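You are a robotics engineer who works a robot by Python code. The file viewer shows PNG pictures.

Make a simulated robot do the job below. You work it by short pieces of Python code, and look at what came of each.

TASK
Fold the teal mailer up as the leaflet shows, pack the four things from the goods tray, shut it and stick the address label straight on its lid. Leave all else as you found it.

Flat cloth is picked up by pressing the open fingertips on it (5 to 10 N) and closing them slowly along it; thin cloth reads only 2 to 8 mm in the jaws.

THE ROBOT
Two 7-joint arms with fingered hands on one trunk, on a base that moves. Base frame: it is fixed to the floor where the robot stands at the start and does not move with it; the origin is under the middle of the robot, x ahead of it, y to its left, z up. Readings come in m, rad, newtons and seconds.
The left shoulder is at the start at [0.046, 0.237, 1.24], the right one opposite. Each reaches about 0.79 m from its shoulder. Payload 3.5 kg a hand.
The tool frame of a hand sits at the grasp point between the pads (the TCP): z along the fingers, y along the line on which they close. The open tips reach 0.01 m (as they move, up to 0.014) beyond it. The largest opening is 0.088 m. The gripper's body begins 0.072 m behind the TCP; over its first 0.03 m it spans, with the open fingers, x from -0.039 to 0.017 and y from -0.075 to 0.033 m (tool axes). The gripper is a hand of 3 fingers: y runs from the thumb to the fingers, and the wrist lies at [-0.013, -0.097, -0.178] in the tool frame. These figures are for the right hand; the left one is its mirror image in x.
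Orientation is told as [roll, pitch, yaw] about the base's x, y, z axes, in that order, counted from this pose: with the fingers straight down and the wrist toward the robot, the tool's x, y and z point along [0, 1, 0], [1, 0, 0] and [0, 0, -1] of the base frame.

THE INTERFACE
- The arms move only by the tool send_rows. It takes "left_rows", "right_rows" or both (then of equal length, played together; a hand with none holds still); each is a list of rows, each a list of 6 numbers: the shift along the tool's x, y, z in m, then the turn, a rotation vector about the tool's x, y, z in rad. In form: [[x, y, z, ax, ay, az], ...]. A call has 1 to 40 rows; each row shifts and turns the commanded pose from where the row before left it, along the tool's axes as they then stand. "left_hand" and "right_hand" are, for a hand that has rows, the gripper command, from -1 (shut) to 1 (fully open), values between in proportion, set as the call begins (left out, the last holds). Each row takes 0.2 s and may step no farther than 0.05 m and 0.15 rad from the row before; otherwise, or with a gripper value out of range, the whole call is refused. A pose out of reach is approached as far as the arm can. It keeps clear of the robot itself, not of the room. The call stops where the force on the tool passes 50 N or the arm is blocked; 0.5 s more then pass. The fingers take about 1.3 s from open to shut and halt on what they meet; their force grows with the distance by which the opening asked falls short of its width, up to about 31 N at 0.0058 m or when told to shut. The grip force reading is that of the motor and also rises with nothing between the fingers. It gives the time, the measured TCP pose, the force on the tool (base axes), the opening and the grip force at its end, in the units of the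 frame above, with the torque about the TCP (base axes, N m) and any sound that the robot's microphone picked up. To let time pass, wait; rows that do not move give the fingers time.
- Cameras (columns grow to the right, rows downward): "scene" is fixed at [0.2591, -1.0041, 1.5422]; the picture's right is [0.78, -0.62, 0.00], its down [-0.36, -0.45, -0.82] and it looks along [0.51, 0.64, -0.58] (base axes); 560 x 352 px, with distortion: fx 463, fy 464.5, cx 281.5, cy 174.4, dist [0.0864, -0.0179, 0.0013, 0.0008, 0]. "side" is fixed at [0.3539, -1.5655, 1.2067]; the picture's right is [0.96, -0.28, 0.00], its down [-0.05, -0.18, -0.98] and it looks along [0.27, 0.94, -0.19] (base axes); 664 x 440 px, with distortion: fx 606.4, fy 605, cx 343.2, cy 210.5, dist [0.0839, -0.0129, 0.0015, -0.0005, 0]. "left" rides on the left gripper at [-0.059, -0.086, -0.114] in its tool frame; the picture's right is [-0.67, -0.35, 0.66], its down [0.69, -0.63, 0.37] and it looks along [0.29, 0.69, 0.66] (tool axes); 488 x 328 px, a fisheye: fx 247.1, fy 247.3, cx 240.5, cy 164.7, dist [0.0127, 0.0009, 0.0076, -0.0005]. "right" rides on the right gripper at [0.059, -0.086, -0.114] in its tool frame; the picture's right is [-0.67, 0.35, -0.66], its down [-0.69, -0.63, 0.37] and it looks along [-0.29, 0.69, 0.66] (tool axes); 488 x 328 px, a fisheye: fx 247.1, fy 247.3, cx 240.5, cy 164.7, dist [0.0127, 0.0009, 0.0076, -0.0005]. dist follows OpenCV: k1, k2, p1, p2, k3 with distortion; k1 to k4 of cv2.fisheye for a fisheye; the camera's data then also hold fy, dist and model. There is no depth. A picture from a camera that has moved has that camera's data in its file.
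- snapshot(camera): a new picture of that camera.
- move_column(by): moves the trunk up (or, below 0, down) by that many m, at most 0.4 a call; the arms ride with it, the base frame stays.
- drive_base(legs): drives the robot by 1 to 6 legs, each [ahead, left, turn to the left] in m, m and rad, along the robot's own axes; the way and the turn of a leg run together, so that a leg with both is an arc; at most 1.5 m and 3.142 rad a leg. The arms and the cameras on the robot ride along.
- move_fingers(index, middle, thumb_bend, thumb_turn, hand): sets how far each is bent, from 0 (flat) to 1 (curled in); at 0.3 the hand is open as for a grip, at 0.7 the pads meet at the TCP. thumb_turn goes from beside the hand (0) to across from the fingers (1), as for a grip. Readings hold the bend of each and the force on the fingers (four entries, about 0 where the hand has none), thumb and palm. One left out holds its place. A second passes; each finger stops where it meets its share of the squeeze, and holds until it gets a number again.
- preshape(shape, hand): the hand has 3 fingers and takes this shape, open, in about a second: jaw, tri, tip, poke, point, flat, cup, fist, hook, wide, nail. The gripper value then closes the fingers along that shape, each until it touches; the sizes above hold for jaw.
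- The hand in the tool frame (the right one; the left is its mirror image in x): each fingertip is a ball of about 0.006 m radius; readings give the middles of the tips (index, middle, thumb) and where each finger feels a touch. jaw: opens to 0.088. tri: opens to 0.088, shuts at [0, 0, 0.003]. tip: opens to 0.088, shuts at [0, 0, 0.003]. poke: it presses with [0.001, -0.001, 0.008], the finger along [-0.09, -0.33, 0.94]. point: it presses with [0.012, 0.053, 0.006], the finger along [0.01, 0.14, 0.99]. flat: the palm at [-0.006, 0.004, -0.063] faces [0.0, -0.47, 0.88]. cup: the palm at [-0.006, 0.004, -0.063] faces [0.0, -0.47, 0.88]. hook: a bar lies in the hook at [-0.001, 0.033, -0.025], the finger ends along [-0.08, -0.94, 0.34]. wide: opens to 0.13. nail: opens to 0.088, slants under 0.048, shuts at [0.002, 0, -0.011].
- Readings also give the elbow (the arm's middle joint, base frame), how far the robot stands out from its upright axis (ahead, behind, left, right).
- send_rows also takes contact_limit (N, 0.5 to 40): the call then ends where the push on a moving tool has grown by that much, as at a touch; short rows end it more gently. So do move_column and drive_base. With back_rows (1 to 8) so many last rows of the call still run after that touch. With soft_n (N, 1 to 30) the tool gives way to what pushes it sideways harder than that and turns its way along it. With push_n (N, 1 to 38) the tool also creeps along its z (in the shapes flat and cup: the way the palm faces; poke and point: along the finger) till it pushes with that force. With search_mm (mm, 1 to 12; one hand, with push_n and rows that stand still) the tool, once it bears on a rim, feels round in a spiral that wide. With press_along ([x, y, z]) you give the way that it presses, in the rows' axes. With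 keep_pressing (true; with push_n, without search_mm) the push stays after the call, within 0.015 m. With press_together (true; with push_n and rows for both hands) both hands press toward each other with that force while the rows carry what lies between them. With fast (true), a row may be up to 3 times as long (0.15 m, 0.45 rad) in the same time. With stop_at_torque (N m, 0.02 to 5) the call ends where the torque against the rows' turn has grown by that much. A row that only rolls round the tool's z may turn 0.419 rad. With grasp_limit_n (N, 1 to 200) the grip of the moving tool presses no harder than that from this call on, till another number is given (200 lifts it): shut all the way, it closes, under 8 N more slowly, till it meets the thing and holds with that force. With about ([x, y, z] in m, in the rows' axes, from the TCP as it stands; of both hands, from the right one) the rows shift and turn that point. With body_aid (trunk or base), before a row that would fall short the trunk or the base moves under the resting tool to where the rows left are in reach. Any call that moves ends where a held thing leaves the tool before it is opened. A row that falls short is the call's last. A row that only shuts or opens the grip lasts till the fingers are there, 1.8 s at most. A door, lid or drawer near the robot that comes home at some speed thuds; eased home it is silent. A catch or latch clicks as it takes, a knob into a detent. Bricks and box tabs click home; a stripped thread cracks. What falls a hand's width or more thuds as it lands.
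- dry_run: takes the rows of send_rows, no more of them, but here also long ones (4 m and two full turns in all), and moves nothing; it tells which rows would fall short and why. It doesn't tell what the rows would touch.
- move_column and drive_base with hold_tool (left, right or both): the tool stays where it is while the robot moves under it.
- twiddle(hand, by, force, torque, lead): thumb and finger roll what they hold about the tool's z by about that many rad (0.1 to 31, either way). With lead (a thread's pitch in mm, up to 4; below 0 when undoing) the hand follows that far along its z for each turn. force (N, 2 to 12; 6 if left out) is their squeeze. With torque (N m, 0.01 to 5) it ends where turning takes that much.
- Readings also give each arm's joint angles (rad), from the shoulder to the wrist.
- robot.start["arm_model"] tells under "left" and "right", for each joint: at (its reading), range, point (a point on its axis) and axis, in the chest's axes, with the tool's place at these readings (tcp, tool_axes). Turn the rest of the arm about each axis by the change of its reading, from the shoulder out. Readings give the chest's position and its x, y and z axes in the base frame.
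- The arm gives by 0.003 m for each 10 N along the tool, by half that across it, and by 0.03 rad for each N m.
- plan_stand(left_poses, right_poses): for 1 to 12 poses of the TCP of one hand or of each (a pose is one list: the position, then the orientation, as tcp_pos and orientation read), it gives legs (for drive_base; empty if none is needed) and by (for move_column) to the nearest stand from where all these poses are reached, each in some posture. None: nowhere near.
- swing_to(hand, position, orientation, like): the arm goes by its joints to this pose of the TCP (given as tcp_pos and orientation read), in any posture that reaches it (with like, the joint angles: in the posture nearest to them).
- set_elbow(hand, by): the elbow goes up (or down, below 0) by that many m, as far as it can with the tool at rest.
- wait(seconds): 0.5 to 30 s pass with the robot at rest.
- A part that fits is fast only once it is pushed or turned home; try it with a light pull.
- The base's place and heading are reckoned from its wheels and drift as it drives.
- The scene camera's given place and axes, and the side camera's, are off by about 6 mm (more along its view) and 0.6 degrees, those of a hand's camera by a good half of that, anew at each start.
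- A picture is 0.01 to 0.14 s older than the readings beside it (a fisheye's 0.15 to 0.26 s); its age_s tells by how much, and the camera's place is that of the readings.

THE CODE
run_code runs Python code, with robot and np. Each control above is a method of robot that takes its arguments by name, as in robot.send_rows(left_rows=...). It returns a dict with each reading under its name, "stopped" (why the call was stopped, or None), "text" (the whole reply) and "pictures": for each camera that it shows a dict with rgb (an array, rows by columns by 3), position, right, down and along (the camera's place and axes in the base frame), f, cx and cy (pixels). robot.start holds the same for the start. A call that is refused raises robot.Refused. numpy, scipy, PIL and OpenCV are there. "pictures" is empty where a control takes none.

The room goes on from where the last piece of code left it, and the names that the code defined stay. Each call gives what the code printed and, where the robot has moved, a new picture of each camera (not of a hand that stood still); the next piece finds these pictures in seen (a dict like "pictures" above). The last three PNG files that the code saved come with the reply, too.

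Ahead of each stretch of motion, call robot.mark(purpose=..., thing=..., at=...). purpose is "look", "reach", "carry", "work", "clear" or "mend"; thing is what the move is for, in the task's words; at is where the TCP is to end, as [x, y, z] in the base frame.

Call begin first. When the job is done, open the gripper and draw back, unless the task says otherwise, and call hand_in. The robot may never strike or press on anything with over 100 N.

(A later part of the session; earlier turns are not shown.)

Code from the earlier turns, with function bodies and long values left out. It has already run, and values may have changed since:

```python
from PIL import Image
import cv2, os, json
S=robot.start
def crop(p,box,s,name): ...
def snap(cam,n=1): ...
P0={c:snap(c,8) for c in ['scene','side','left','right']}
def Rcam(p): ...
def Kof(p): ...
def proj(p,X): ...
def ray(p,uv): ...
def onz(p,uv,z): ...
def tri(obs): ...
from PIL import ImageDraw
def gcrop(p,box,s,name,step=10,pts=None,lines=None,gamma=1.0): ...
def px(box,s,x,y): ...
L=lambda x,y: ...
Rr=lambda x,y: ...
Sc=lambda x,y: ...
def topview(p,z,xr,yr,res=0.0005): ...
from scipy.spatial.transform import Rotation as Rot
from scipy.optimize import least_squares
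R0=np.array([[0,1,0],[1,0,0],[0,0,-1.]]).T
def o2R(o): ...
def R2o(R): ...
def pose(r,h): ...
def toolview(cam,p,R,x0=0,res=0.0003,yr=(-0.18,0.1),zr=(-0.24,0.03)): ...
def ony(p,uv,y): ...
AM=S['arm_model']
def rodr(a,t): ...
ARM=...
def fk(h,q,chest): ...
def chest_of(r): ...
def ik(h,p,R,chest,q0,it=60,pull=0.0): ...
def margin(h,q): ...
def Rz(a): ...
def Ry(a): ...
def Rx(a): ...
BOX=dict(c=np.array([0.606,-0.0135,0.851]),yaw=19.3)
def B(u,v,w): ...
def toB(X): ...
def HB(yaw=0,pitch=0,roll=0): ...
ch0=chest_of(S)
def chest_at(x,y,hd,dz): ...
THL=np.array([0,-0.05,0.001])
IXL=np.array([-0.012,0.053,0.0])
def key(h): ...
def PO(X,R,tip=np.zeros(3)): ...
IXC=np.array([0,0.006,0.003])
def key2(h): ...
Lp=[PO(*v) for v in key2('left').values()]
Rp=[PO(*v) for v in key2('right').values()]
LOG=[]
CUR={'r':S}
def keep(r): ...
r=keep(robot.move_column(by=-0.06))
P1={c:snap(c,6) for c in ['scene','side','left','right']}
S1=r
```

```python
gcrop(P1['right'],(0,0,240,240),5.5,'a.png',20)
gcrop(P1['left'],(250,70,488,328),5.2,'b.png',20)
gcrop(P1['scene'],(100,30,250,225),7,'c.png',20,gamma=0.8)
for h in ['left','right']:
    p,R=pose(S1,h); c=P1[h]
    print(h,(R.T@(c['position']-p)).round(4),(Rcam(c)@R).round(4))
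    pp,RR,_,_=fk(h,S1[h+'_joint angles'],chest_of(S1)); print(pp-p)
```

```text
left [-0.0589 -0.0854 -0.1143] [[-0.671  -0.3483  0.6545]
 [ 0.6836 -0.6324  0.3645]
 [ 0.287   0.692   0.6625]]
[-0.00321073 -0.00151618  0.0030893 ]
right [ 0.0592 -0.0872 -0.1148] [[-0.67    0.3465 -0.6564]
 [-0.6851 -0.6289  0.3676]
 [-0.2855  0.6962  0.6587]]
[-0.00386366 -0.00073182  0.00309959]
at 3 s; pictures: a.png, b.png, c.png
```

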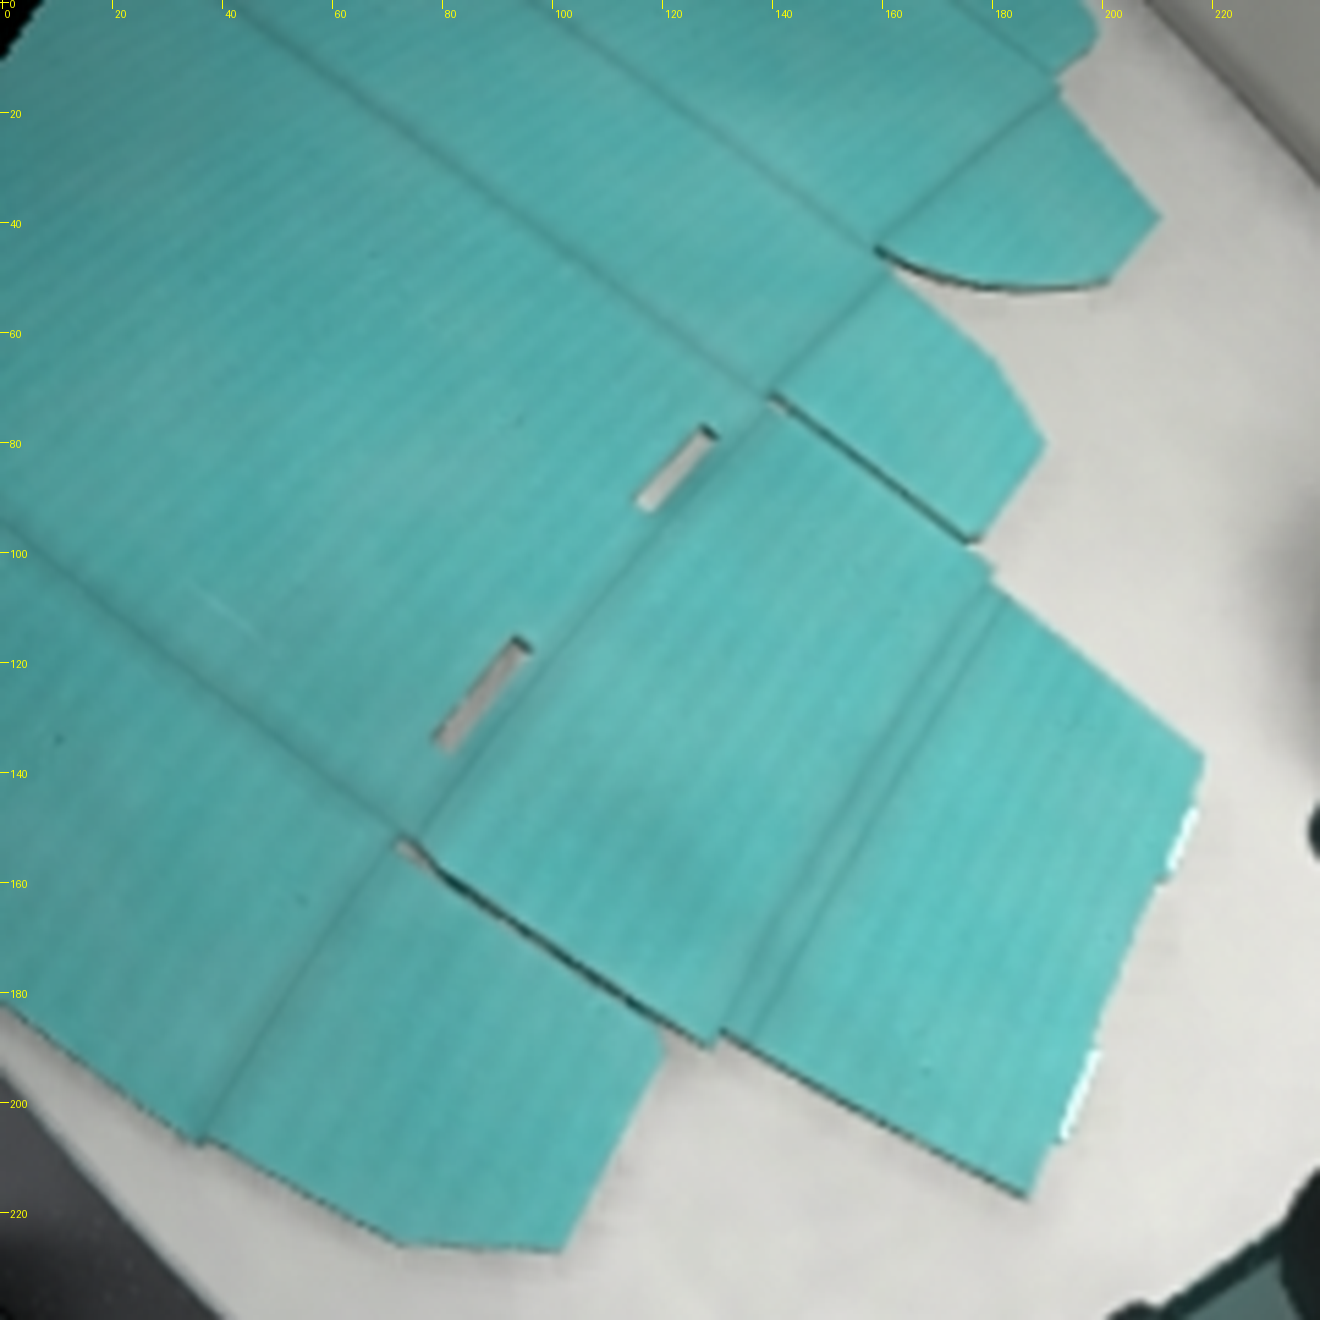

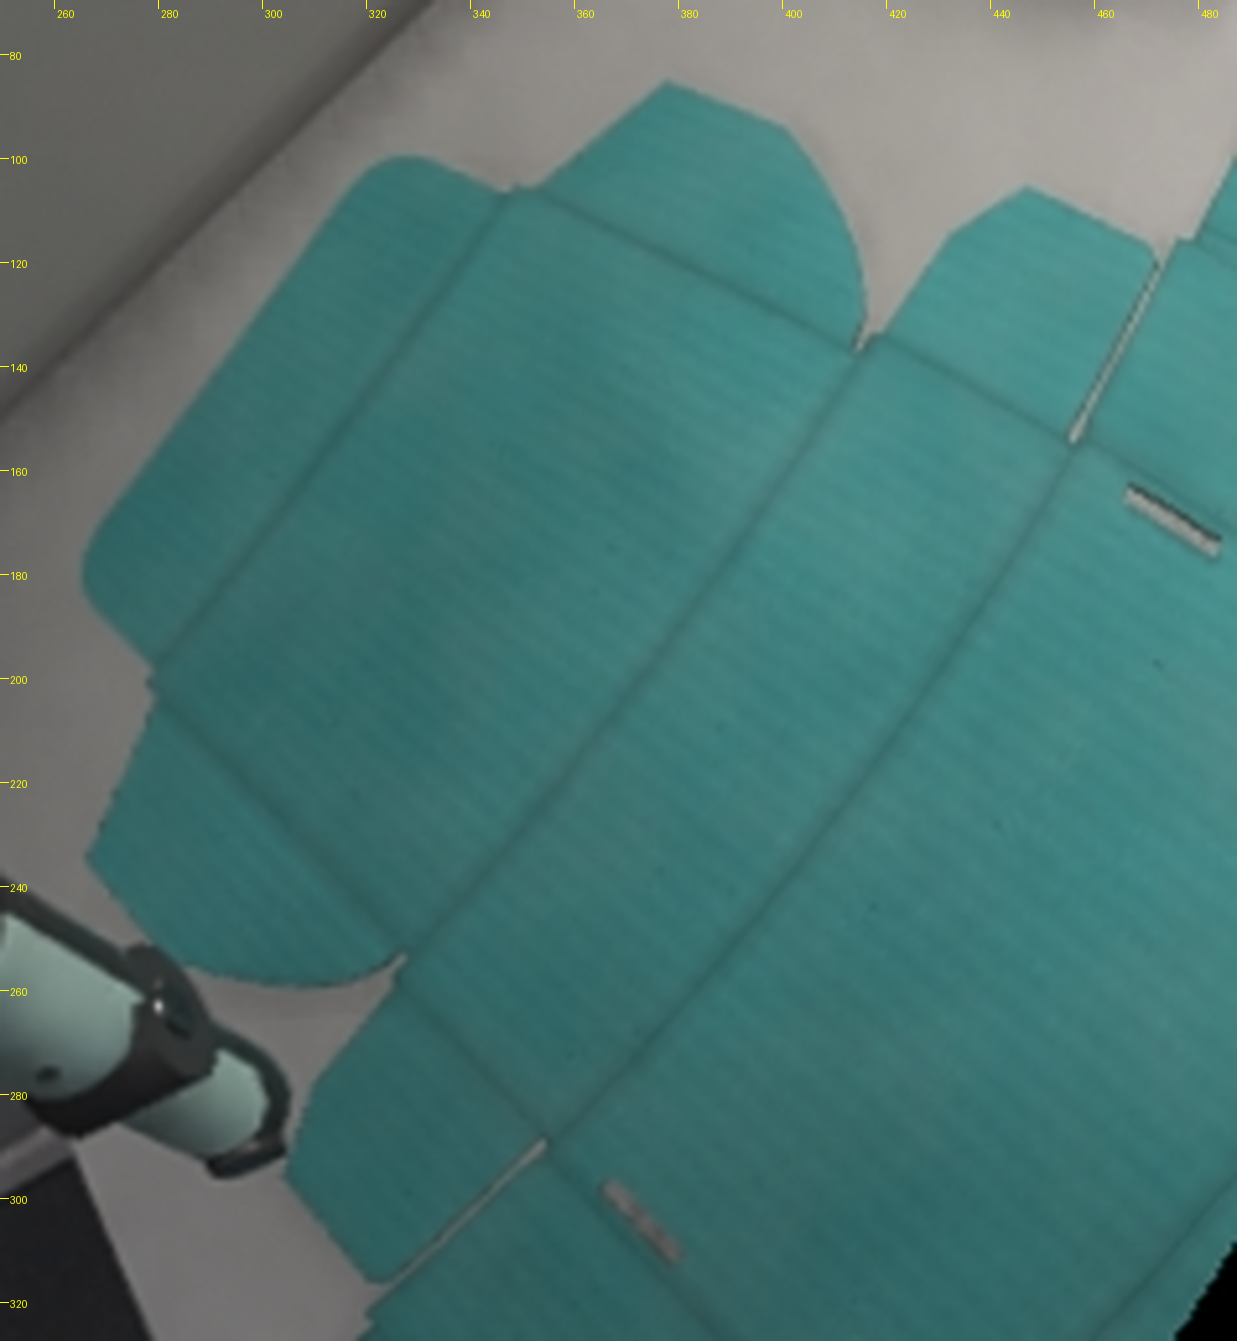

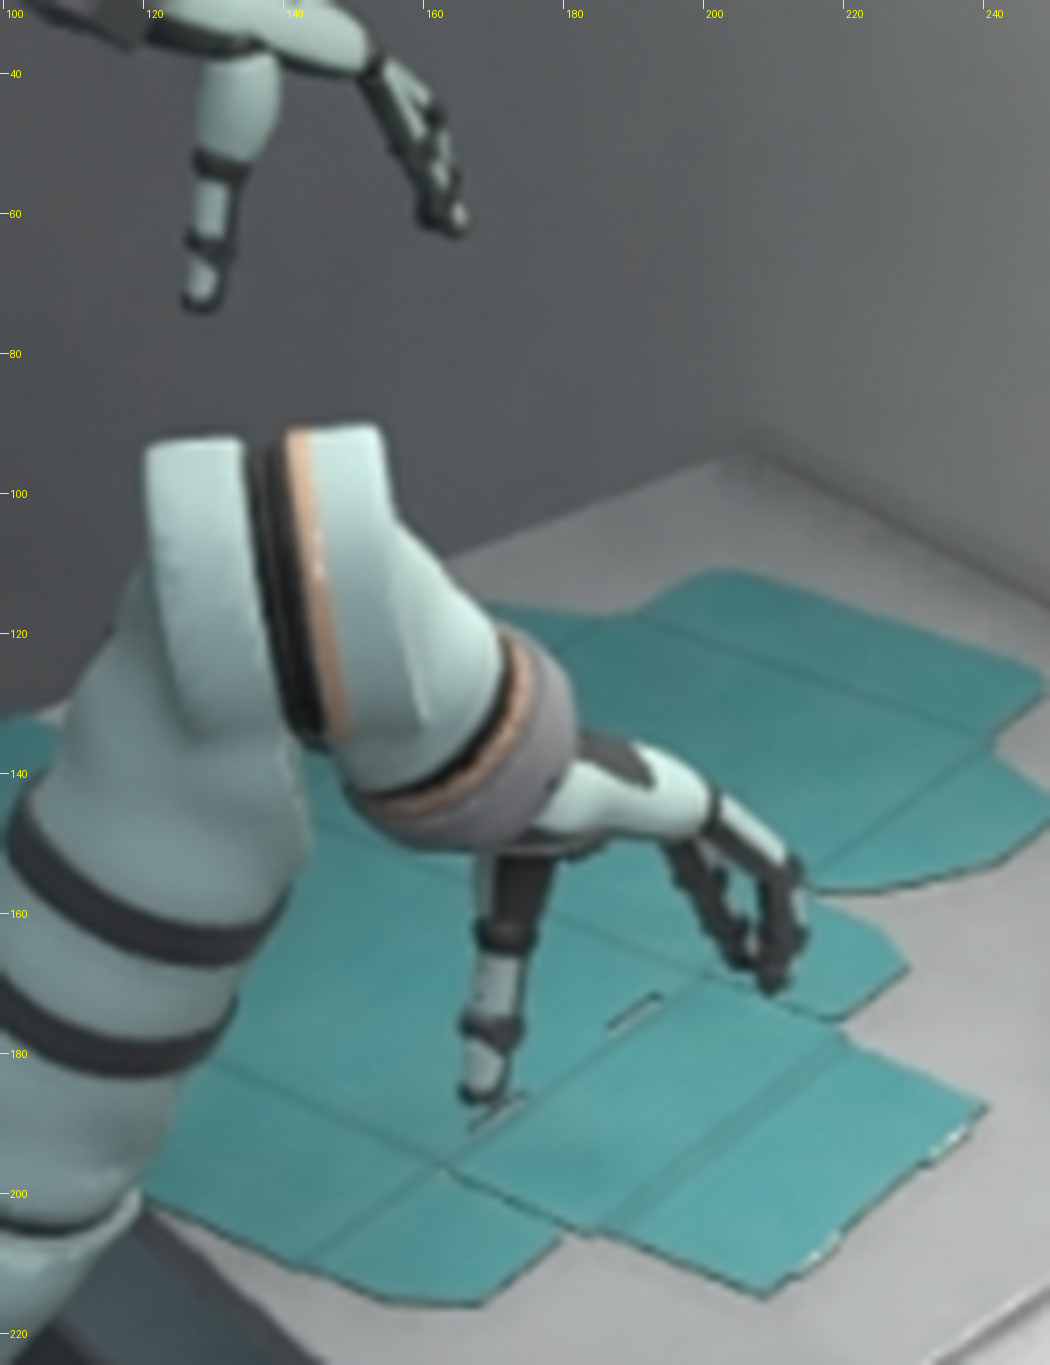

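```python
OB=[]
def add(cam,p,epoch,box,s,d):
    for k,v in d.items(): OB.append((cam,p,epoch,k,px(box,s,*v)))
add('left',P0['left'],0,(230,20),4.5,dict(flapB_R=(819,184),flapF_R=(1083,243),rET_R=(662,289),lFT_R=(434,269),slotB_R=(767,458),slotF_R=(929,516),baseB_R=(701,428),baseF_R=(1014,541),lidH_R=(564,403),lFT_L=(115,808),rET_L=(268,973),slotB_L=(505,945),slotF_L=(657,1045),baseB_L=(434,908),baseF_L=(726,1108),fET_L=(722,1333),fEC_L=(799,1297),wTF_L=(880,1207),lidH_L=(324,818)))
add('right',P0['right'],0,(0,0),4.5,dict(flapB_R=(1019,486),flapF_R=(971,688),rET_R=(913,330),lFT_R=(940,197),slotB_R=(747,353),slotF_R=(689,465),baseB_R=(779,313),baseF_R=(670,535),fET_R=(776,714),fEC_R=(704,709),wTF_R=(603,670),slotB_L=(325,94),slotF_L=(219,185),baseB_L=(364,53),baseF_L=(154,231),lidH_R=(807,231)))
add('right',P1['right'],1,(0,0),5.5,dict(flapB_R=(1205,757),flapF_R=(1027,1195),rET_R=(1047,443),lFT_R=(1162,215),slotB_R=(676,469),slotF_R=(482,694),baseB_R=(768,396),baseF_R=(402,841),fET_R=(562,1250),fEC_R=(403,1241),wTF_R=(197,1142),lidH_R=(876,248)))
add('left',P1['left'],1,(250,70),5.2,dict(lFT_R=(667,80),rET_R=(1026,185),lidH_R=(859,349),baseB_R=(1074,441),slotB_R=(1173,520),lFT_L=(85,857),lidH_L=(404,956),rET_L=(285,1178),baseB_L=(545,1141),slotB_L=(643,1221)))
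add('scene',P0['scene'],1,(50,90),5,dict(flapB_R=(957,489),flapF_R=(798,623),rET_R=(900,390),lFT_R=(1013,277),slotB_R=(702,422),slotF_R=(606,493),baseB_R=(753,395),baseF_R=(566,535),fET_R=(592,630),fEC_R=(528,626),wTF_R=(462,605),slotB_L=(405,302),baseB_L=(445,270),baseF_L=(246,387),lFT_L=(596,129),rET_L=(432,208),fET_L=(90,399),lidH_R=(820,331),lidH_L=(540,225)))
add('side',P0['side'],1,(190,200),5,dict(flapB_R=(772,260),flapF_R=(556,299),rET_R=(770,214),fET_R=(372,285),slotB_R=(572,212),slotF_R=(450,231),baseF_R=(398,244),fET_L=(68,165),baseF_L=(200,164)))
def tipsW(r,h):
    p,R=pose(r,h); return p+np.array(r[h+'_fingertips'])@R.T
FT=[] # cam, pic, epoch of point, X, uv, weight
for cam,pic,ep,r,h,i,box,s,uv in [('scene',P0['scene'],1,S1,'left',2,(100,30),7,(202,296)),('scene',P0['scene'],1,S1,'right',2,(100,30),7,(483,1085)),('scene',P0['scene'],1,S1,'right',1,(100,30),7,(772,978)),('scene',P0['scene'],1,S1,'right',0,(100,30),7,(745,953)),
  ('scene',P0['scene'],0,S,'right',2,(50,90),5,(45,458)),('scene',P0['scene'],0,S,'right',1,(50,90),5,(345,378)),
  ('side',P0['side'],0,S,'right',2,(100,30),7,(521,1035)),('side',P0['side'],0,S,'right',1,(100,30),7,(866,1032)),('side',P0['side'],0,S,'left',2,(100,30),7,(862,692)),('side',P0['side'],0,S,'left',0,(100,30),7,(1130,688))]:
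    FT.append((cam,pic,ep,tipsW(r,h)[i],px(box,s,*uv),0.8))
for cam,i,box,uv in [('left',0,(90,105),(875,320)),('left',1,(90,105),(805,398)),('right',0,(165,95),(478,338)),('right',1,(165,95),(548,412))]:
    for P_,r_,ep in [(P0,S,0),(P1,S1,1)]: FT.append((cam,P_[cam],-1,tipsW(r_,cam)[i],px(box,6,*uv),0.35))
names=sorted({o[3][:-2] for o in OB}); CAMS=['scene','side','left','right']
def fixcam(p,c):
    q=dict(p); R=Rcam(p); R=Rot.from_matrix(R).as_matrix(); q['position']=p['position']+R.T@c[:3]; R2=Rot.from_rotvec(c[3:]).as_matrix()@R
    q['right'],q['down'],q['along']=R2; return q
init={n:toB(onz(o[1],o[4],0.853)[0])[:2]*np.array([1,1 if o[3][-1]=='L' else -1]) for o in OB for n in [o[3][:-2]]}
def unpack(x):
    return {c:x[6*i:6*i+6] for i,c in enumerate(CAMS)},x[24:28],x[28:31],{n:x[31+2*i:33+2*i] for i,n in enumerate(names)}
def res(x,show=False):
    cc,b,od,ft=unpack(x); out=[]; Rb=Rz(b[3]); Ro=Rz(od[2]); t0=np.array([od[0],od[1],0])
    for cam,p,ep,k,uv in OB:
        f=ft[k[:-2]]; X=b[:3]+Rb@np.array([f[0],f[1]*(1 if k[-1]=='L' else -1),0])
        if ep==0: X=Ro.T@(X-t0)
        e=(proj(fixcam(p,cc[cam]),X)[0]-uv); out+=list(e/0.4)
        if show and np.abs(e).max()>0.8: print(cam,ep,k,e.round(1))
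    for cam,p,ep,X,uv,w in FT:
        if ep==0: X=Ro@X+t0
        e=(proj(fixcam(p,cc[cam]),X)[0]-uv); out+=list(e*w/0.5)
        if show: print('tip',cam,e.round(1))
    for c in CAMS:
        s=1 if c in('scene','side') else .55
        out+=list(cc[c][:3]/(0.006*s))+list(cc[c][3:]/(0.008*s))
    out+=[od[0]/.004,od[1]/.004,od[2]/.3,(ft['baseB'][0]+ft['baseF'][0])/1e-4]
    return np.array(out)
x0=np.r_[np.zeros(24),0.606,-0.0135,0.853,19.3,0,0,0,np.concatenate([init[n] for n in names])]
sol=least_squares(res,x0,x_scale=np.r_[np.ones(24)*.005,.005,.005,.005,.5,.005,.005,.5,np.ones(2*len(names))*.005],loss='soft_l1'); res(sol.x,True)
CC,b,od,ft=unpack(sol.x); print(b,od); print({k:(v*1000).round(1) for k,v in CC.items()}); print({k:(v*1000).round(1) for k,v in ft.items()})
print(np.sqrt(np.diag(np.linalg.inv(sol.jac.T@sol.jac)))[24:31])
```

```text
left 0 rET_L [0.1 1.1]
right 1 lFT_R [-0.9  0.6]
side 1 fET_L [ 1.  -1.6]
tip scene [ 0.4 -0.2]
tip scene [ 0.3 -0. ]
tip scene [ 0.3 -0.2]
tip scene [-0.6  0.9]
tip scene [0.7 1. ]
tip scene [-0.9  0.3]
tip side [-0.   0.1]
tip side [-0.5  0.4]
tip side [ 0.2 -0.5]
tip side [-0.6  0.1]
tip left [-1.3  0.5]
tip left [-0.4 -0.1]
tip left [-1.8 -0. ]
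tip left [-0.9 -0.6]
tip right [-1.   0.8]
tip right [2.  1.5]
tip right [-1.4 -0.9]
tip right [ 1.4 -0.2]
[ 6.11161973e-01 -1.11224116e-02  8.42696090e-01  1.94395273e+01] [-0.00199593 -0.00315764  0.33513554]
{'scene': array([ 1.1,  5.8, 13.1,  2. ,  1.6,  5.7]), 'side': array([ 0.7,  4. , -5.9, -3.3, -2.5, -4.4]), 'left': array([-3.2, -1.6,  3.7,  6.2, -1.5,  0.9]), 'right': array([ 0.7,  3.8, -4.1,  3.2, -8.3, -3. ])}
{'baseB': array([ 67.9, 110.7]), 'baseF': array([-67.9, 110.6]), 'fEC': array([-126.4,  146.3]), 'fET': array([-113.9,  170.8]), 'flapB': array([ 60.6, 247. ]), 'flapF': array([-60.4, 246.1]), 'lFT': array([235.5, 157.1]), 'lidH': array([132.7, 103.6]), 'rET': array([113.4, 171.7]), 'slotB': array([ 34.7, 106.6]), 'slotF': array([-35.1, 106.1]), 'wTF': array([-131.1,  109. ])}
[0.00077114 0.00079039 0.00099828 0.15160982 0.00058479 0.00111805
 0.08903432]
at 3 s; pictures: none, as the robot has not moved
```

```python
def C(cam,p): return fixcam(p,CC[cam])
BOX['c']=np.array([b[0],b[1],b[2]-0.002]); BOX['yaw']=b[3]
def topB(p,w,ur,vr,res=0.0004,name=None):
    us=np.arange(ur[1],ur[0],-res); vs=np.arange(vr[1],vr[0],-res); U,V=np.meshgrid(us,vs,indexing='ij')
    Q=np.c_[U.ravel(),V.ravel(),np.full(U.size,w)]@Rz(BOX['yaw']).T+BOX['c']
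    uv=proj(p,Q).astype(np.float32).reshape(U.shape+(2,)); a=cv2.remap(p['rgb'],uv[...,0],uv[...,1],cv2.INTER_CUBIC)
    im=Image.fromarray(a); d=ImageDraw.Draw(im)
    for x in np.arange(np.ceil(ur[0]*50)/50,ur[1],.02):
        r=(ur[1]-x)/res; d.text((2,r-5),'%.2f'%x,fill=(255,255,0))
        for y in np.arange(np.ceil(vr[0]*50)/50,vr[1],.02):
            c=(vr[1]-y)/res; d.line([(c-2,r),(c+2,r)],fill=(255,255,0)); d.line([(c,r-2),(c,r+2)],fill=(255,255,0))
    for y in np.arange(np.ceil(vr[0]*50)/50,vr[1],.02): d.text(((vr[1]-y)/res-10,2),'%.2f'%y,fill=(255,255,0))
    if name: im.save(name)
    return im
pl=dict(C('left',P0['left'])); Ro=Rz(od[2]); pl['position']=Ro@pl['position']+np.array([od[0],od[1],0])
for k in ['right','down','along']: pl[k]=Ro@pl[k]
topB(pl,0.002,(-0.16,0.36),(-0.28,0.28),0.0004,'a.png')
topview(C('scene',P0['scene']),BOX['c'][2],(0.40,1.03),(-0.4,0.35),0.0006).save('b.png')
topview(C('left',P1['left']),BOX['c'][2],(0.55,1.03),(-0.1,0.35),0.0005).save('c.png')
```

```text
at 3 s; pictures: a.png, b.png, c.png
```

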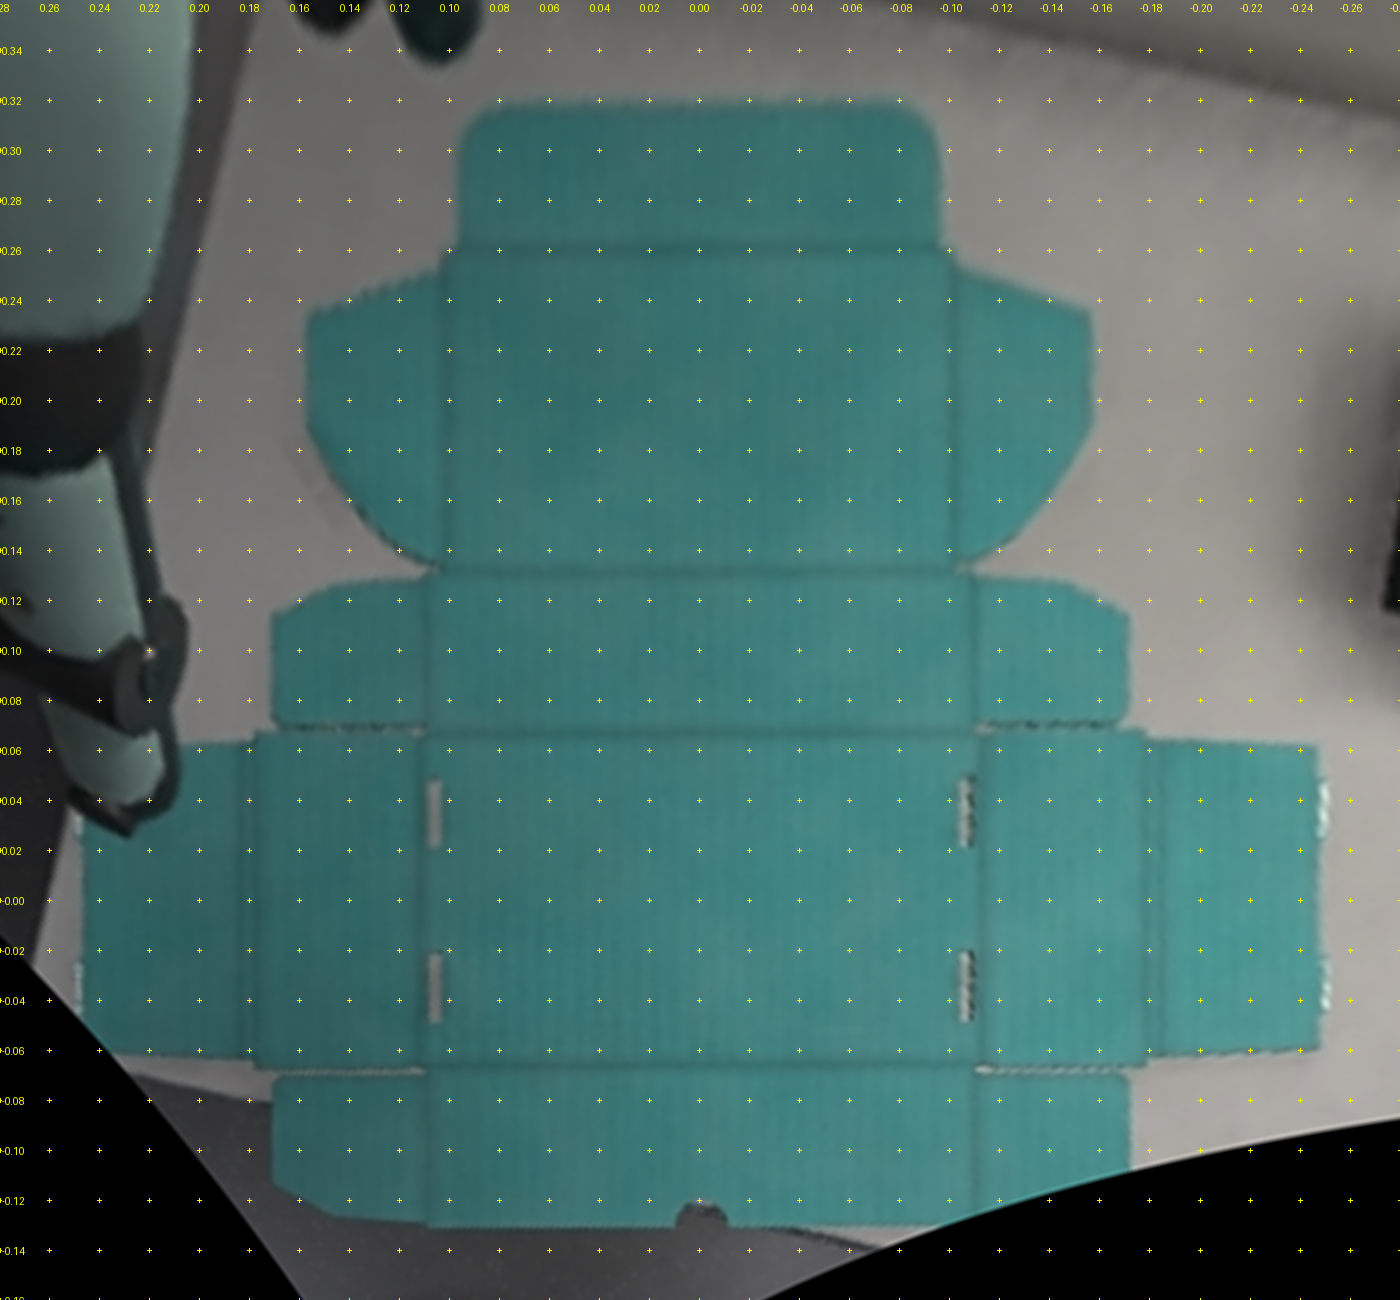

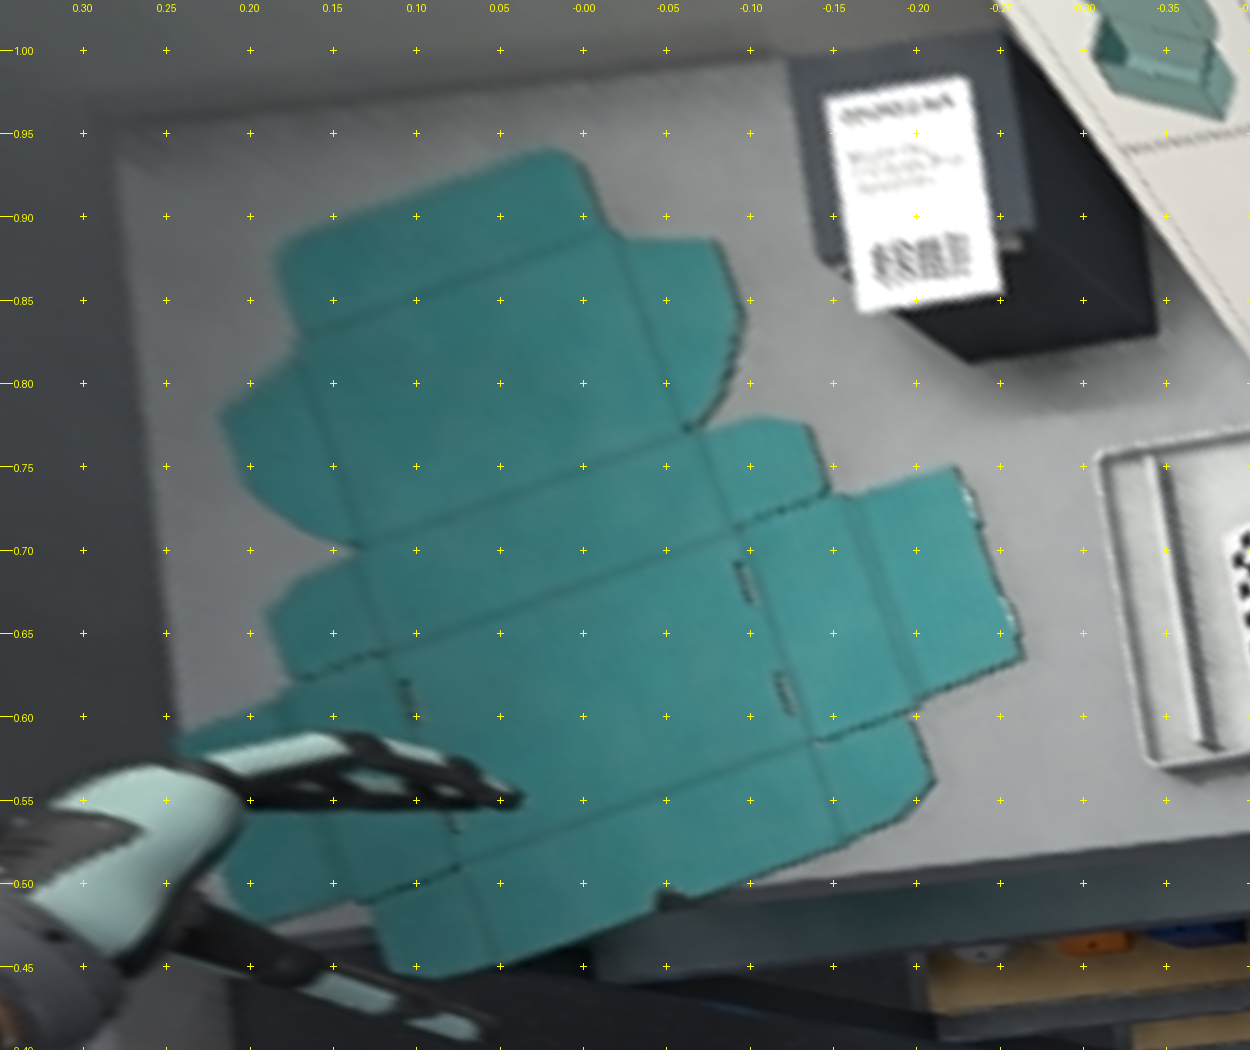

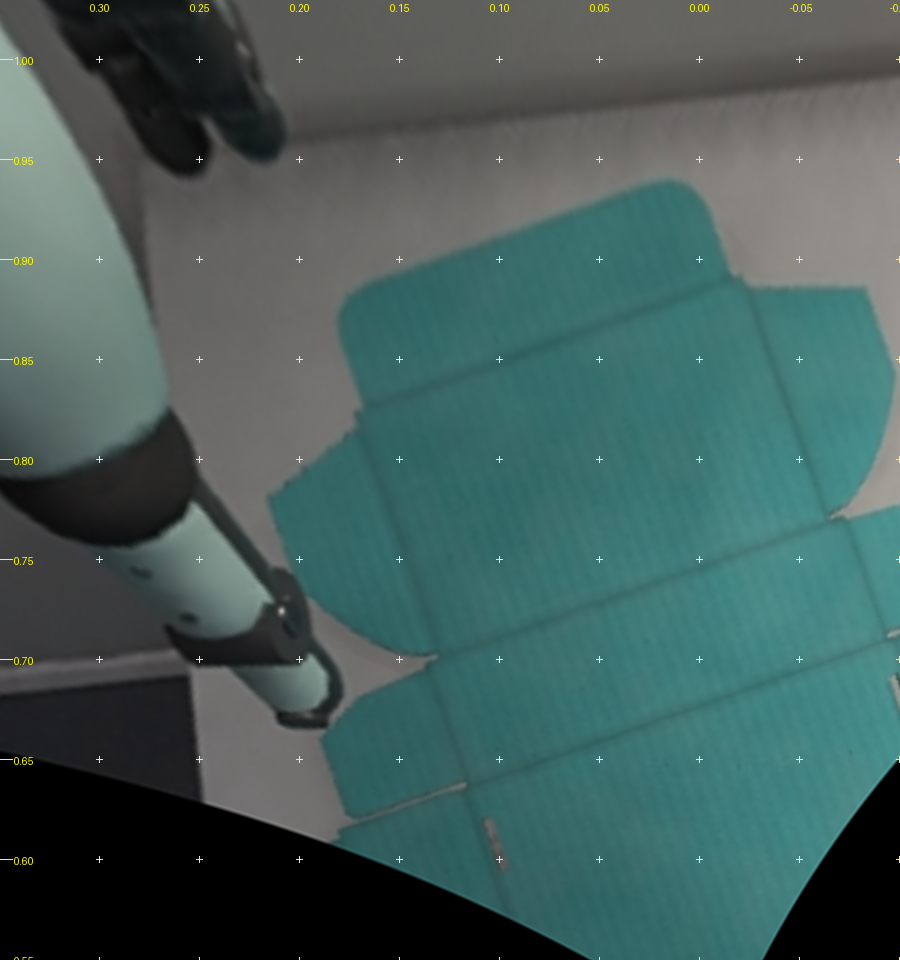

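```python
from scipy.spatial.transform import Slerp
from scipy.interpolate import PchipInterpolator
DIM=dict(a=0.0665,b=0.112,H=0.0645,e=0.1088,Hs=0.0655,st=0.0065,Hi=0.0625,Ld=0.1295,lb=0.1022,tk=0.0585)
ANG=dict(F=0,K=0,lid=0,tuck=0,lfL=0,lfR=0,eFL=0,eFR=0,eKL=0,eKR=0,sL=0,sR=0,r1L=0,r1R=0,r2L=0,r2R=0)
def panels(A=None,world=True):
    A={**ANG,**(A or {})}; D=DIM; out={}
    def hinge(T,p,ax,deg):
        R=rodr(np.array(ax,float),np.radians(deg)); p=np.array([p[0],p[1],0.001]); return (T[0]@R,T[0]@(p-R@p)+T[1])
    def put(n,T,P): out[n]=np.c_[np.array(P,float),np.full(len(P),0.001)]@T[0].T+T[1]
    I=(np.eye(3),np.zeros(3)); a,b_,H,e=D['a'],D['b'],D['H'],D['e']
    put('base',I,[(-a,-b_),(a,-b_),(a,b_),(-a,b_)])
    for n,g in (('F',-1),('K',1)):
        T=hinge(I,(g*a,0),(0,-g,0),A[n]); put(n,T,[(g*a,-e),(g*(a+H),-e),(g*(a+H),e),(g*a,e)])
        for sn,s in (('L',1),('R',-1)):
            T2=hinge(T,(0,s*e),(s,0,0),A['e'+n+sn]); put('e'+n+sn,T2,[(g*(a+.003),s*e),(g*(a+H-.002),s*e),(g*(a+H-.004),s*(e+.037)),(g*(a+H-.017),s*(e+.0625)),(g*(a+.003),s*(e+.0625))])
        if n=='K':
            u0=a+H; u1=u0+D['Ld']; lb=D['lb']; T2=hinge(T,(u0,0),(0,-1,0),A['lid']); put('lid',T2,[(u0,-lb),(u1,-lb),(u1,lb),(u0,lb)])
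            T3=hinge(T2,(u1,0),(0,-1,0),A['tuck']); u2=u1+D['tk']; put('tuck',T3,[(u1,-.097),(u2-.015,-.096),(u2-.004,-.09),(u2,-.078),(u2,.078),(u2-.004,.09),(u2-.015,.096),(u1,.097)])
            for sn,s in (('L',1),('R',-1)):
                T3=hinge(T2,(0,s*lb),(s,0,0),A['lf'+sn]); put('lf'+sn,T3,[(u0+.003,s*lb),(u1-.008,s*lb),(u0+.104,s*(lb+.055)),(u0+.058,s*(lb+.055)),(u0+.029,s*(lb+.036)),(u0+.011,s*(lb+.018))])
    for sn,s in (('L',1),('R',-1)):
        v1=b_+D['Hs']; v2=v1+D['st']; v3=v2+D['Hi']
        T=hinge(I,(0,s*b_),(s,0,0),A['s'+sn]); put('s'+sn,T,[(-a,s*b_),(a,s*b_),(a,s*v1),(-a,s*v1)])
        T=hinge(T,(0,s*v1),(s,0,0),A['r1'+sn]); put('r1'+sn,T,[(-.063,s*v1),(.063,s*v1),(.063,s*v2),(-.063,s*v2)])
        T=hinge(T,(0,s*v2),(s,0,0),A['r2'+sn]); put('r2'+sn,T,[(-.063,s*v2),(.063,s*v2),(.061,s*v3),(-.061,s*v3)])
    if world: out={k:v@Rz(BOX['yaw']).T+BOX['c'] for k,v in out.items()}
    return out
def outlines(A=None): return [np.r_[v,v[:1]] for v in panels(A).values()]
def polydist(X,P):
    n=np.cross(P[1]-P[0],P[2]-P[1]); n/=np.linalg.norm(n); d=(X-P[0])@n; ins=np.ones(len(X),bool); de=np.full(len(X),9.)
    for i in range(len(P)):
        p,q=P[i],P[(i+1)%len(P)]; E=q-p; ins&=(np.cross(E,X-p)@n>=0); t=np.clip((X-p)@E/(E@E),0,1); de=np.minimum(de,np.linalg.norm(X-p-t[:,None]*E,axis=1))
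    return np.where(ins,np.abs(d),de)
def seg(p,q,r0,r1,name,ds=0.006):
    n=max(2,int(np.linalg.norm(np.subtract(q,p))/ds)+1); return [(np.array(p)+(np.array(q)-p)*t,r0+(r1-r0)*t,name) for t in np.linspace(0,1,n)]
def finger(mcp,tip,Ls,sgn=1):
    mcp=np.array(mcp,float); tip=np.array(tip,float); d=tip-mcp; D=np.linalg.norm(d[1:]); best=None
    for k in np.linspace(0,1.9,96):
        an=np.array([0,k,1.75*k])*sgn; e=np.array([(Ls*np.cos(an)).sum(),(Ls*np.sin(an)).sum()])
        if best is None or abs(np.linalg.norm(e)-D)<best[0]: best=(abs(np.linalg.norm(e)-D),an,e)
    an=best[1]+np.arctan2(d[2],d[1])-np.arctan2(best[2][1],best[2][0]); J=[mcp]
    for i in range(3): J.append(J[-1]+np.array([d[0]*Ls[i]/Ls.sum(),Ls[i]*np.cos(an[i]),Ls[i]*np.sin(an[i])]))
    J[-1]=tip; return J
def handsph(h,tips):
    m=np.array([1 if h=='right' else -1,1,1.]); T=np.array(tips)*m; s=[]
    for n,mcp,tp,Ls in (('index',(0.011,0.021,-0.063),T[0],np.array([.037,.022,.017])),('middle',(-0.013,0.024,-0.067),T[1],np.array([.042,.025,.016]))):
        J=finger(mcp,tp,Ls)
        s+=seg(J[0],J[1],.009,.008,n+'1')+seg(J[1],J[2],.008,.007,n+'2')+seg(J[2],J[3],.007,.006,n+'3')
    tb=np.array([0.004,-0.029,-0.074]); mid=tb+(T[2]-tb)*0.42; s+=seg(tb,mid,.012,.012,'thumb1')+seg(mid,T[2],.008,.006,'thumb2')
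    for x in (-0.013,-0.002,0.009): s+=seg((x,0.02,-0.067),(x-.003,-0.045,-0.097),.010,.012,'palm')
    ax=np.array([0,.602,.799]); c0=np.array([-0.013,-0.0585,-0.116]); e1=np.array([1,0,0.]); e2=np.cross(ax,e1)
    for t in np.linspace(0,2*np.pi,12,endpoint=False): s.append((c0+0.02*(np.cos(t)*e1+np.sin(t)*e2),0.013,'flange'))
    s+=seg(c0-ax*0.025,(-0.013,-0.100,-0.176),.030,.040,'wrist',0.015)
    s+=seg((0.059,-0.086,-0.114),(0.064,-0.102,-0.129),.014,.014,'cam')+seg((0.059,-0.095,-0.122),(0.02,-0.07,-0.125),.008,.008,'cam')
    return np.array([a[0]*m for a in s]),np.array([a[1] for a in s]),[a[2] for a in s]
def armsph(h,q,chest):
    _,_,pts,_=fk(h,q,chest); s=seg(pts[2],pts[3],.05,.042,'upper',0.02)+seg(pts[3],pts[4],.042,.042,'fore',0.02)+seg(pts[4],pts[5],.042,.040,'fore',0.02)
    return np.array([a[0] for a in s]),np.array([a[1] for a in s]),[a[2] for a in s]
TAB=dict(c=np.array([0.468,0.232]),yaw=5.7)
def boxdist(X,c,yaw,lo,hi):
    Y=(X-c)@Rz(yaw); d=np.maximum(np.array(lo)-Y,Y-np.array(hi)); return np.linalg.norm(np.maximum(d,0),axis=1)+np.minimum(d.max(1),0)
def envdist(X):
    z=BOX['c'][2] if 'z' not in TAB else TAB['z']; c=np.r_[TAB['c'],z]
    return {'table':boxdist(X,c,TAB['yaw'],(0,-1.13,-0.03),(0.49,0,0)),'wall':boxdist(X,c,TAB['yaw'],(0.49,-2,-1),(1,1,1)),
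            'disp':boxdist(X,np.array([0.812,-0.231,z]),TAB['yaw'],(-0.03,-0.115,0),(0.115,0,0.085)),'tray':boxdist(X,np.array([0.755,-0.305,z]),8,(-0.19,-0.35,0),(0,0,0.025))}
def body(h,p,R,tips,q=None,chest=None):
    X,r,n=handsph(h,tips); X=X@R.T+p
    if q is not None:
        X2,r2,n2=armsph(h,q,chest); X=np.r_[X,X2]; r=np.r_[r,r2]; n=n+n2
    return X,r,np.array(n)
def clear(bd,A=None,other=None,thr=0.012,usebox=True):
    X,r,n=bd; D=envdist(X)
    if usebox: D.update({k:polydist(X,P)-0.001 for k,P in panels(A).items()})
    if other is not None: D['other']=(np.linalg.norm(X[:,None]-other[0][None],axis=2)-other[1][None]).min(1)
    out=[]
    for k,d in D.items():
        d=d-r
        for nm in dict.fromkeys(n[d<thr]): out.append((round(d[n==nm].min()*1000),str(nm),k))
    return ' '.join('%s~%s:%d'%(a,b_,d) for d,a,b_ in sorted(out))
# ---- motion helpers
CMD={h:pose(CUR['r'],h) for h in ('left','right')}
def spline(W,step=0.035,ang=0.13,n=None):
    P=np.array([w[0] for w in W]); Rs=Rot.from_matrix([w[1] for w in W])
    d=np.maximum(np.linalg.norm(np.diff(P,axis=0),axis=1)/step,(Rs[:-1].inv()*Rs[1:]).magnitude()/ang)+1e-6; s=np.r_[0,np.cumsum(d)]
    n=n or max(1,int(np.ceil(s[-1]-1e-3))); t=np.linspace(0,s[-1],n+1)[1:]
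    pp=PchipInterpolator(s,P)(t) if len(W)>2 else P[0]+(P[1]-P[0])*(t/s[-1])[:,None]
    return list(zip(pp,Slerp(s,Rs)(np.minimum(t,s[-1])).as_matrix()))
def torows(start,path):
    p,R=start; rows=[]
    for q,Q in path: rows.append([float(x) for x in np.r_[R.T@(q-p),Rot.from_matrix(R.T@Q).as_rotvec()]]); p,R=q,Q
    return rows
def paths(left=None,right=None,step=0.035,ang=0.13,n=None):
    Wp={h:[CMD[h]]+list(w) for h,w in (('left',left),('right',right)) if w is not None}
    n=n or max(len(spline(w,step,ang)) for w in Wp.values())
    while True:
        PP={h:spline(w,step,ang,n) for h,w in Wp.items()}
        rr=np.array(sum([torows(CMD[h],PP[h]) for h in PP],[]))
        if np.linalg.norm(rr[:,:3],axis=1).max()<0.0495 and np.linalg.norm(rr[:,3:],axis=1).max()<0.149: return PP
        n+=1
def dry(PP): print(robot.dry_run(**{h+'_rows':torows(CMD[h],PP[h]) for h in PP})['text'])
def brief(r,hs=('left','right')):
    print('t',r['t'],'stopped:',r['stopped'])
    for h in hs:
        p,R=pose(r,h); print(' ',h,'box',(toB(p)*1000).round(1),'err',((p-CMD[h][0])*1000).round(1),round(np.degrees(Rot.from_matrix(R@CMD[h][1].T).magnitude()),1),'F',r[h+'_force'],'open',r[h+'_opening'],'ff',r[h+'_finger forces'],'q',r[h+'_joint angles'],'elb',r[h+'_elbow'])
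        print('    tips box',(toB(tipsW(r,h))*1000).round(1).tolist(),'bend',r[h+'_bend'])
    known=('left_','right_','t:','trunk travel','robot x','stands out','chest')
    for l in r['text'].split('\n'):
        if not l.startswith(known) or 'touch' in l: print('  >',l)
def run(PP,resync=(),**kw):
    r=keep(robot.send_rows(**{h+'_rows':torows(CMD[h],PP[h]) for h in PP},**kw))
    for h in PP:
        CMD[h]=PP[h][-1]; p,R=pose(r,h)
        if r['stopped'] or h in resync or np.linalg.norm(p-CMD[h][0])>0.008: 
            if not(r['stopped'] or h in resync): print('!!',h,'off by',((p-CMD[h][0])*1000).round(1))
            CMD[h]=(p,R)
    brief(r,tuple(PP)); return r
def simq(h,path):
    r=CUR['r']; q=np.array(r[h+'_joint angles']); ch=chest_of(r); out=[]
    for p,R in path: q,e=ik(h,p,R,ch,q,it=25,pull=0.03); out.append((q,e))
    return out
def check(PP,tips=None,A=None,every=2,thr=0.012):
    r=CUR['r']; ch=chest_of(r); tips={**{h:r[h+'_fingertips'] for h in ('left','right')},**(tips or {})}; Q={h:simq(h,PP[h]) for h in PP}; n=len(next(iter(PP.values())))
    for i in sorted(set(list(range(0,n,every))+[n-1])):
        bd={h:body(h,*(PP[h][i] if h in PP else CMD[h]),tips[h],Q[h][i][0] if h in PP else np.array(r[h+'_joint angles']),ch) for h in ('left','right')}
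        Ai=A(i/(n-1)) if callable(A) else A
        for h in bd:
            c=clear(bd[h],Ai,bd['left'] if h=='right' else None,thr)
            if h in PP: print(i,h,'m%.2f e%.3f'%(margin(h,Q[h][i][0]),Q[h][i][1]),c)
            elif c: print(i,h,c)
def at(X,R,tip=(0,0,0)): return (np.array(X)-R@np.array(tip,float),R)
Rh=HB(25,0)
PP=paths(right=[(B(-0.03,-0.02,0.06),Rh),(B(-0.028,-0.01,0.03),Rh)],left=[(np.array([0.72,0.20,1.02]),HB(-10,0))])
check(PP); dry(PP)
```

```text
0 left m0.74 e0.000 
0 right m0.09 e0.000 
2 left m0.79 e0.000 
2 right m0.26 e0.000 
4 left m0.82 e0.000 
4 right m0.38 e0.000 
6 left m0.85 e0.000 
6 right m0.48 e0.000 
7 left m0.87 e0.000 
7 right m0.54 e0.000 
every row is in reach
left fingertips at the last pose, as now bent (base frame): [[0.768, 0.202, 1.019], [0.767, 0.216, 1.018], [0.67, 0.19, 1.02]]
right fingertips at the last pose, as now bent (base frame): [[0.618, 0.008, 0.87], [0.629, -0.002, 0.869], [0.551, -0.065, 0.871]]
at 3 s; pictures: scene, side
```

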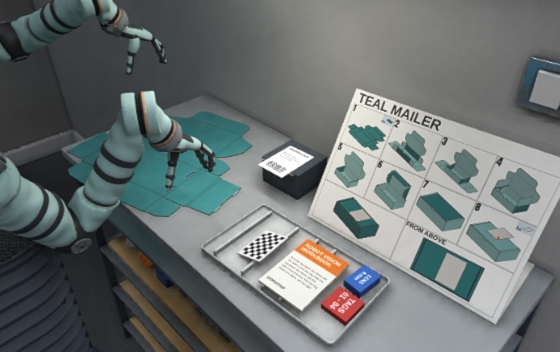

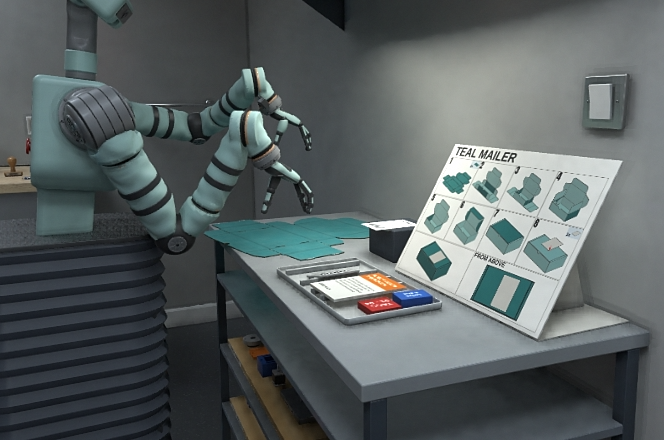

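```python
robot.mark(purpose='reach',thing='teal mailer',at=list(B(-0.025,-0.01,0.01)))
PP=paths(right=[(B(-0.03,-0.04,0.065),HB(20,0)),(B(-0.025,-0.01,0.03),Rh)],left=[(np.array([0.72,0.22,1.02]),HB(-10,0))])
r=run(PP,right_hand=0.25)
P2={c:snap(c,4) for c in ['scene','side','left','right']}; S2=r
PP=paths(right=[(B(-0.025,-0.01,0.0),Rh)],step=0.003)
r=run(PP,contact_limit=3)
print(r['text'])
```

```text
t 5.9 stopped: None
  left box [180.9 181.  179.9] err [ 1.5 -0.2  0.6] 0.3 F [0.2, 0.4, -0.2] open 0.0878 ff [0.0, 0.0, 0.0, 0.0, 0.0, 0.0] q [1.086, 0.798, -0.532, 1.637, 1.36, -1.892, 1.337] elb [0.3979, 0.3576, 1.0847]
    tips box [[228.9, 167.9, 177.2], [232.1, 181.7, 176.7], [132.2, 189.9, 178.8]] bend [0.3, 0.3, 0.3, 0.97]
  right box [-26.7  -9.5  33. ] err [-1.7 -0.1  3. ] 0.3 F [-0.5, -0.5, 0.7] open 0.0538 ff [0.0, 0.1, 0.1, 0.1, 0.0, 0.0] q [0.569, 0.237, -0.562, 1.998, 0.949, -1.883, 0.859] elb [0.3949, -0.3213, 0.9114]
    tips box [[1.3, 8.6, 29.6], [6.5, -4.0, 30.0], [-57.2, -24.8, 30.7]] bend [0.45, 0.45, 0.46, 1.0]
  > left joints allow a turn about the tool's z of: [1.92, -1.222]
  > right joints allow a turn about the tool's z of: [0.873, -4.887]
t 8.1 stopped: stopped in row 8 (right hand): the force on the tool changed by as much as was asked; the commanded pose now lies on the row's line, as far along as the tool got
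  right box [-27.   -8.4  13. ] err [0. 0. 0.] 0.0 F [-0.1, 0.7, 0.4] open 0.0538 ff [0.0, 0.1, 0.0, 0.1, 0.1, 0.0] q [0.545, 0.25, -0.585, 1.962, 0.895, -1.794, 0.812] elb [0.3908, -0.3279, 0.9092]
    tips box [[0.9, 9.8, 9.6], [6.2, -2.8, 10.0], [-57.5, -23.7, 10.7]] bend [0.45, 0.45, 0.46, 1.0]
  > right joints allow a turn about the tool's z of: [0.873, -4.887]
  > stopped in row 8 (right hand): the force on the tool changed by as much as was asked; the commanded pose now lies on the row's line, as far along as the tool got
t: 8.1
left_tcp_pos: [0.7218, 0.2197, 1.0205]
left_orientation: [0.002, 0.004, 0.165]
left_force: [0.1, 0.0, 0.6]
left_ft_torque: [0.01, -0.05, -0.03]
left_opening: 0.0878
left_grip_force: 0.1
left_shape: jaw
left_bend: [0.3, 0.3, 0.3, 0.97]
left_finger forces: [0.0, 0.0, 0.0, 0.0, 0.1, 0.0]
left_fingertips: [[-0.0046, 0.0496, 0.0025], [0.0095, 0.0503, 0.003], [0.0003, -0.0495, 0.0013]]
left_joint angles: [1.086, 0.798, -0.532, 1.635, 1.36, -1.892, 1.337]
left_elbow: [0.3979, 0.3576, 1.0847]
right_tcp_pos: [0.5885, -0.028, 0.8537]
right_orientation: [-0.004, 0.0, 0.78]
right_force: [-0.1, 0.7, 0.4]
right_ft_torque: [0.01, -0.03, 0.0]
right_opening: 0.0538
right_grip_force: 0.2
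right_shape: jaw
right_bend: [0.45, 0.45, 0.46, 1.0]
right_finger forces: [0.0, 0.1, 0.0, 0.1, 0.1, 0.0]
right_fingertips: [[0.0045, 0.033, 0.0034], [-0.0091, 0.0324, 0.003], [-0.0008, -0.0341, 0.0023]]
right_joint angles: [0.545, 0.25, -0.585, 1.962, 0.895, -1.794, 0.812]
right_elbow: [0.3908, -0.3279, 0.9092]
right joints allow a turn about the tool's z of: [0.873, -4.887]
trunk travel left (down, up): [-0.247, 0.207]
robot x, y, heading: [0.1563, -0.0789, 0.139]
stands out: [0.67, 0.252, 0.472, 0.347]
chest position: [0.1586, -0.0756, 1.1709]
chest axes: [[0.9831, 0.1403, -0.118], [-0.1413, 0.99, -0.0006], [0.1167, 0.0173, 0.993]]
stopped in row 8 (right hand): the force on the tool changed by as much as was asked; the commanded pose now lies on the row's line, as far along as the tool got
at 8 s; pictures: scene, right, left, side
```

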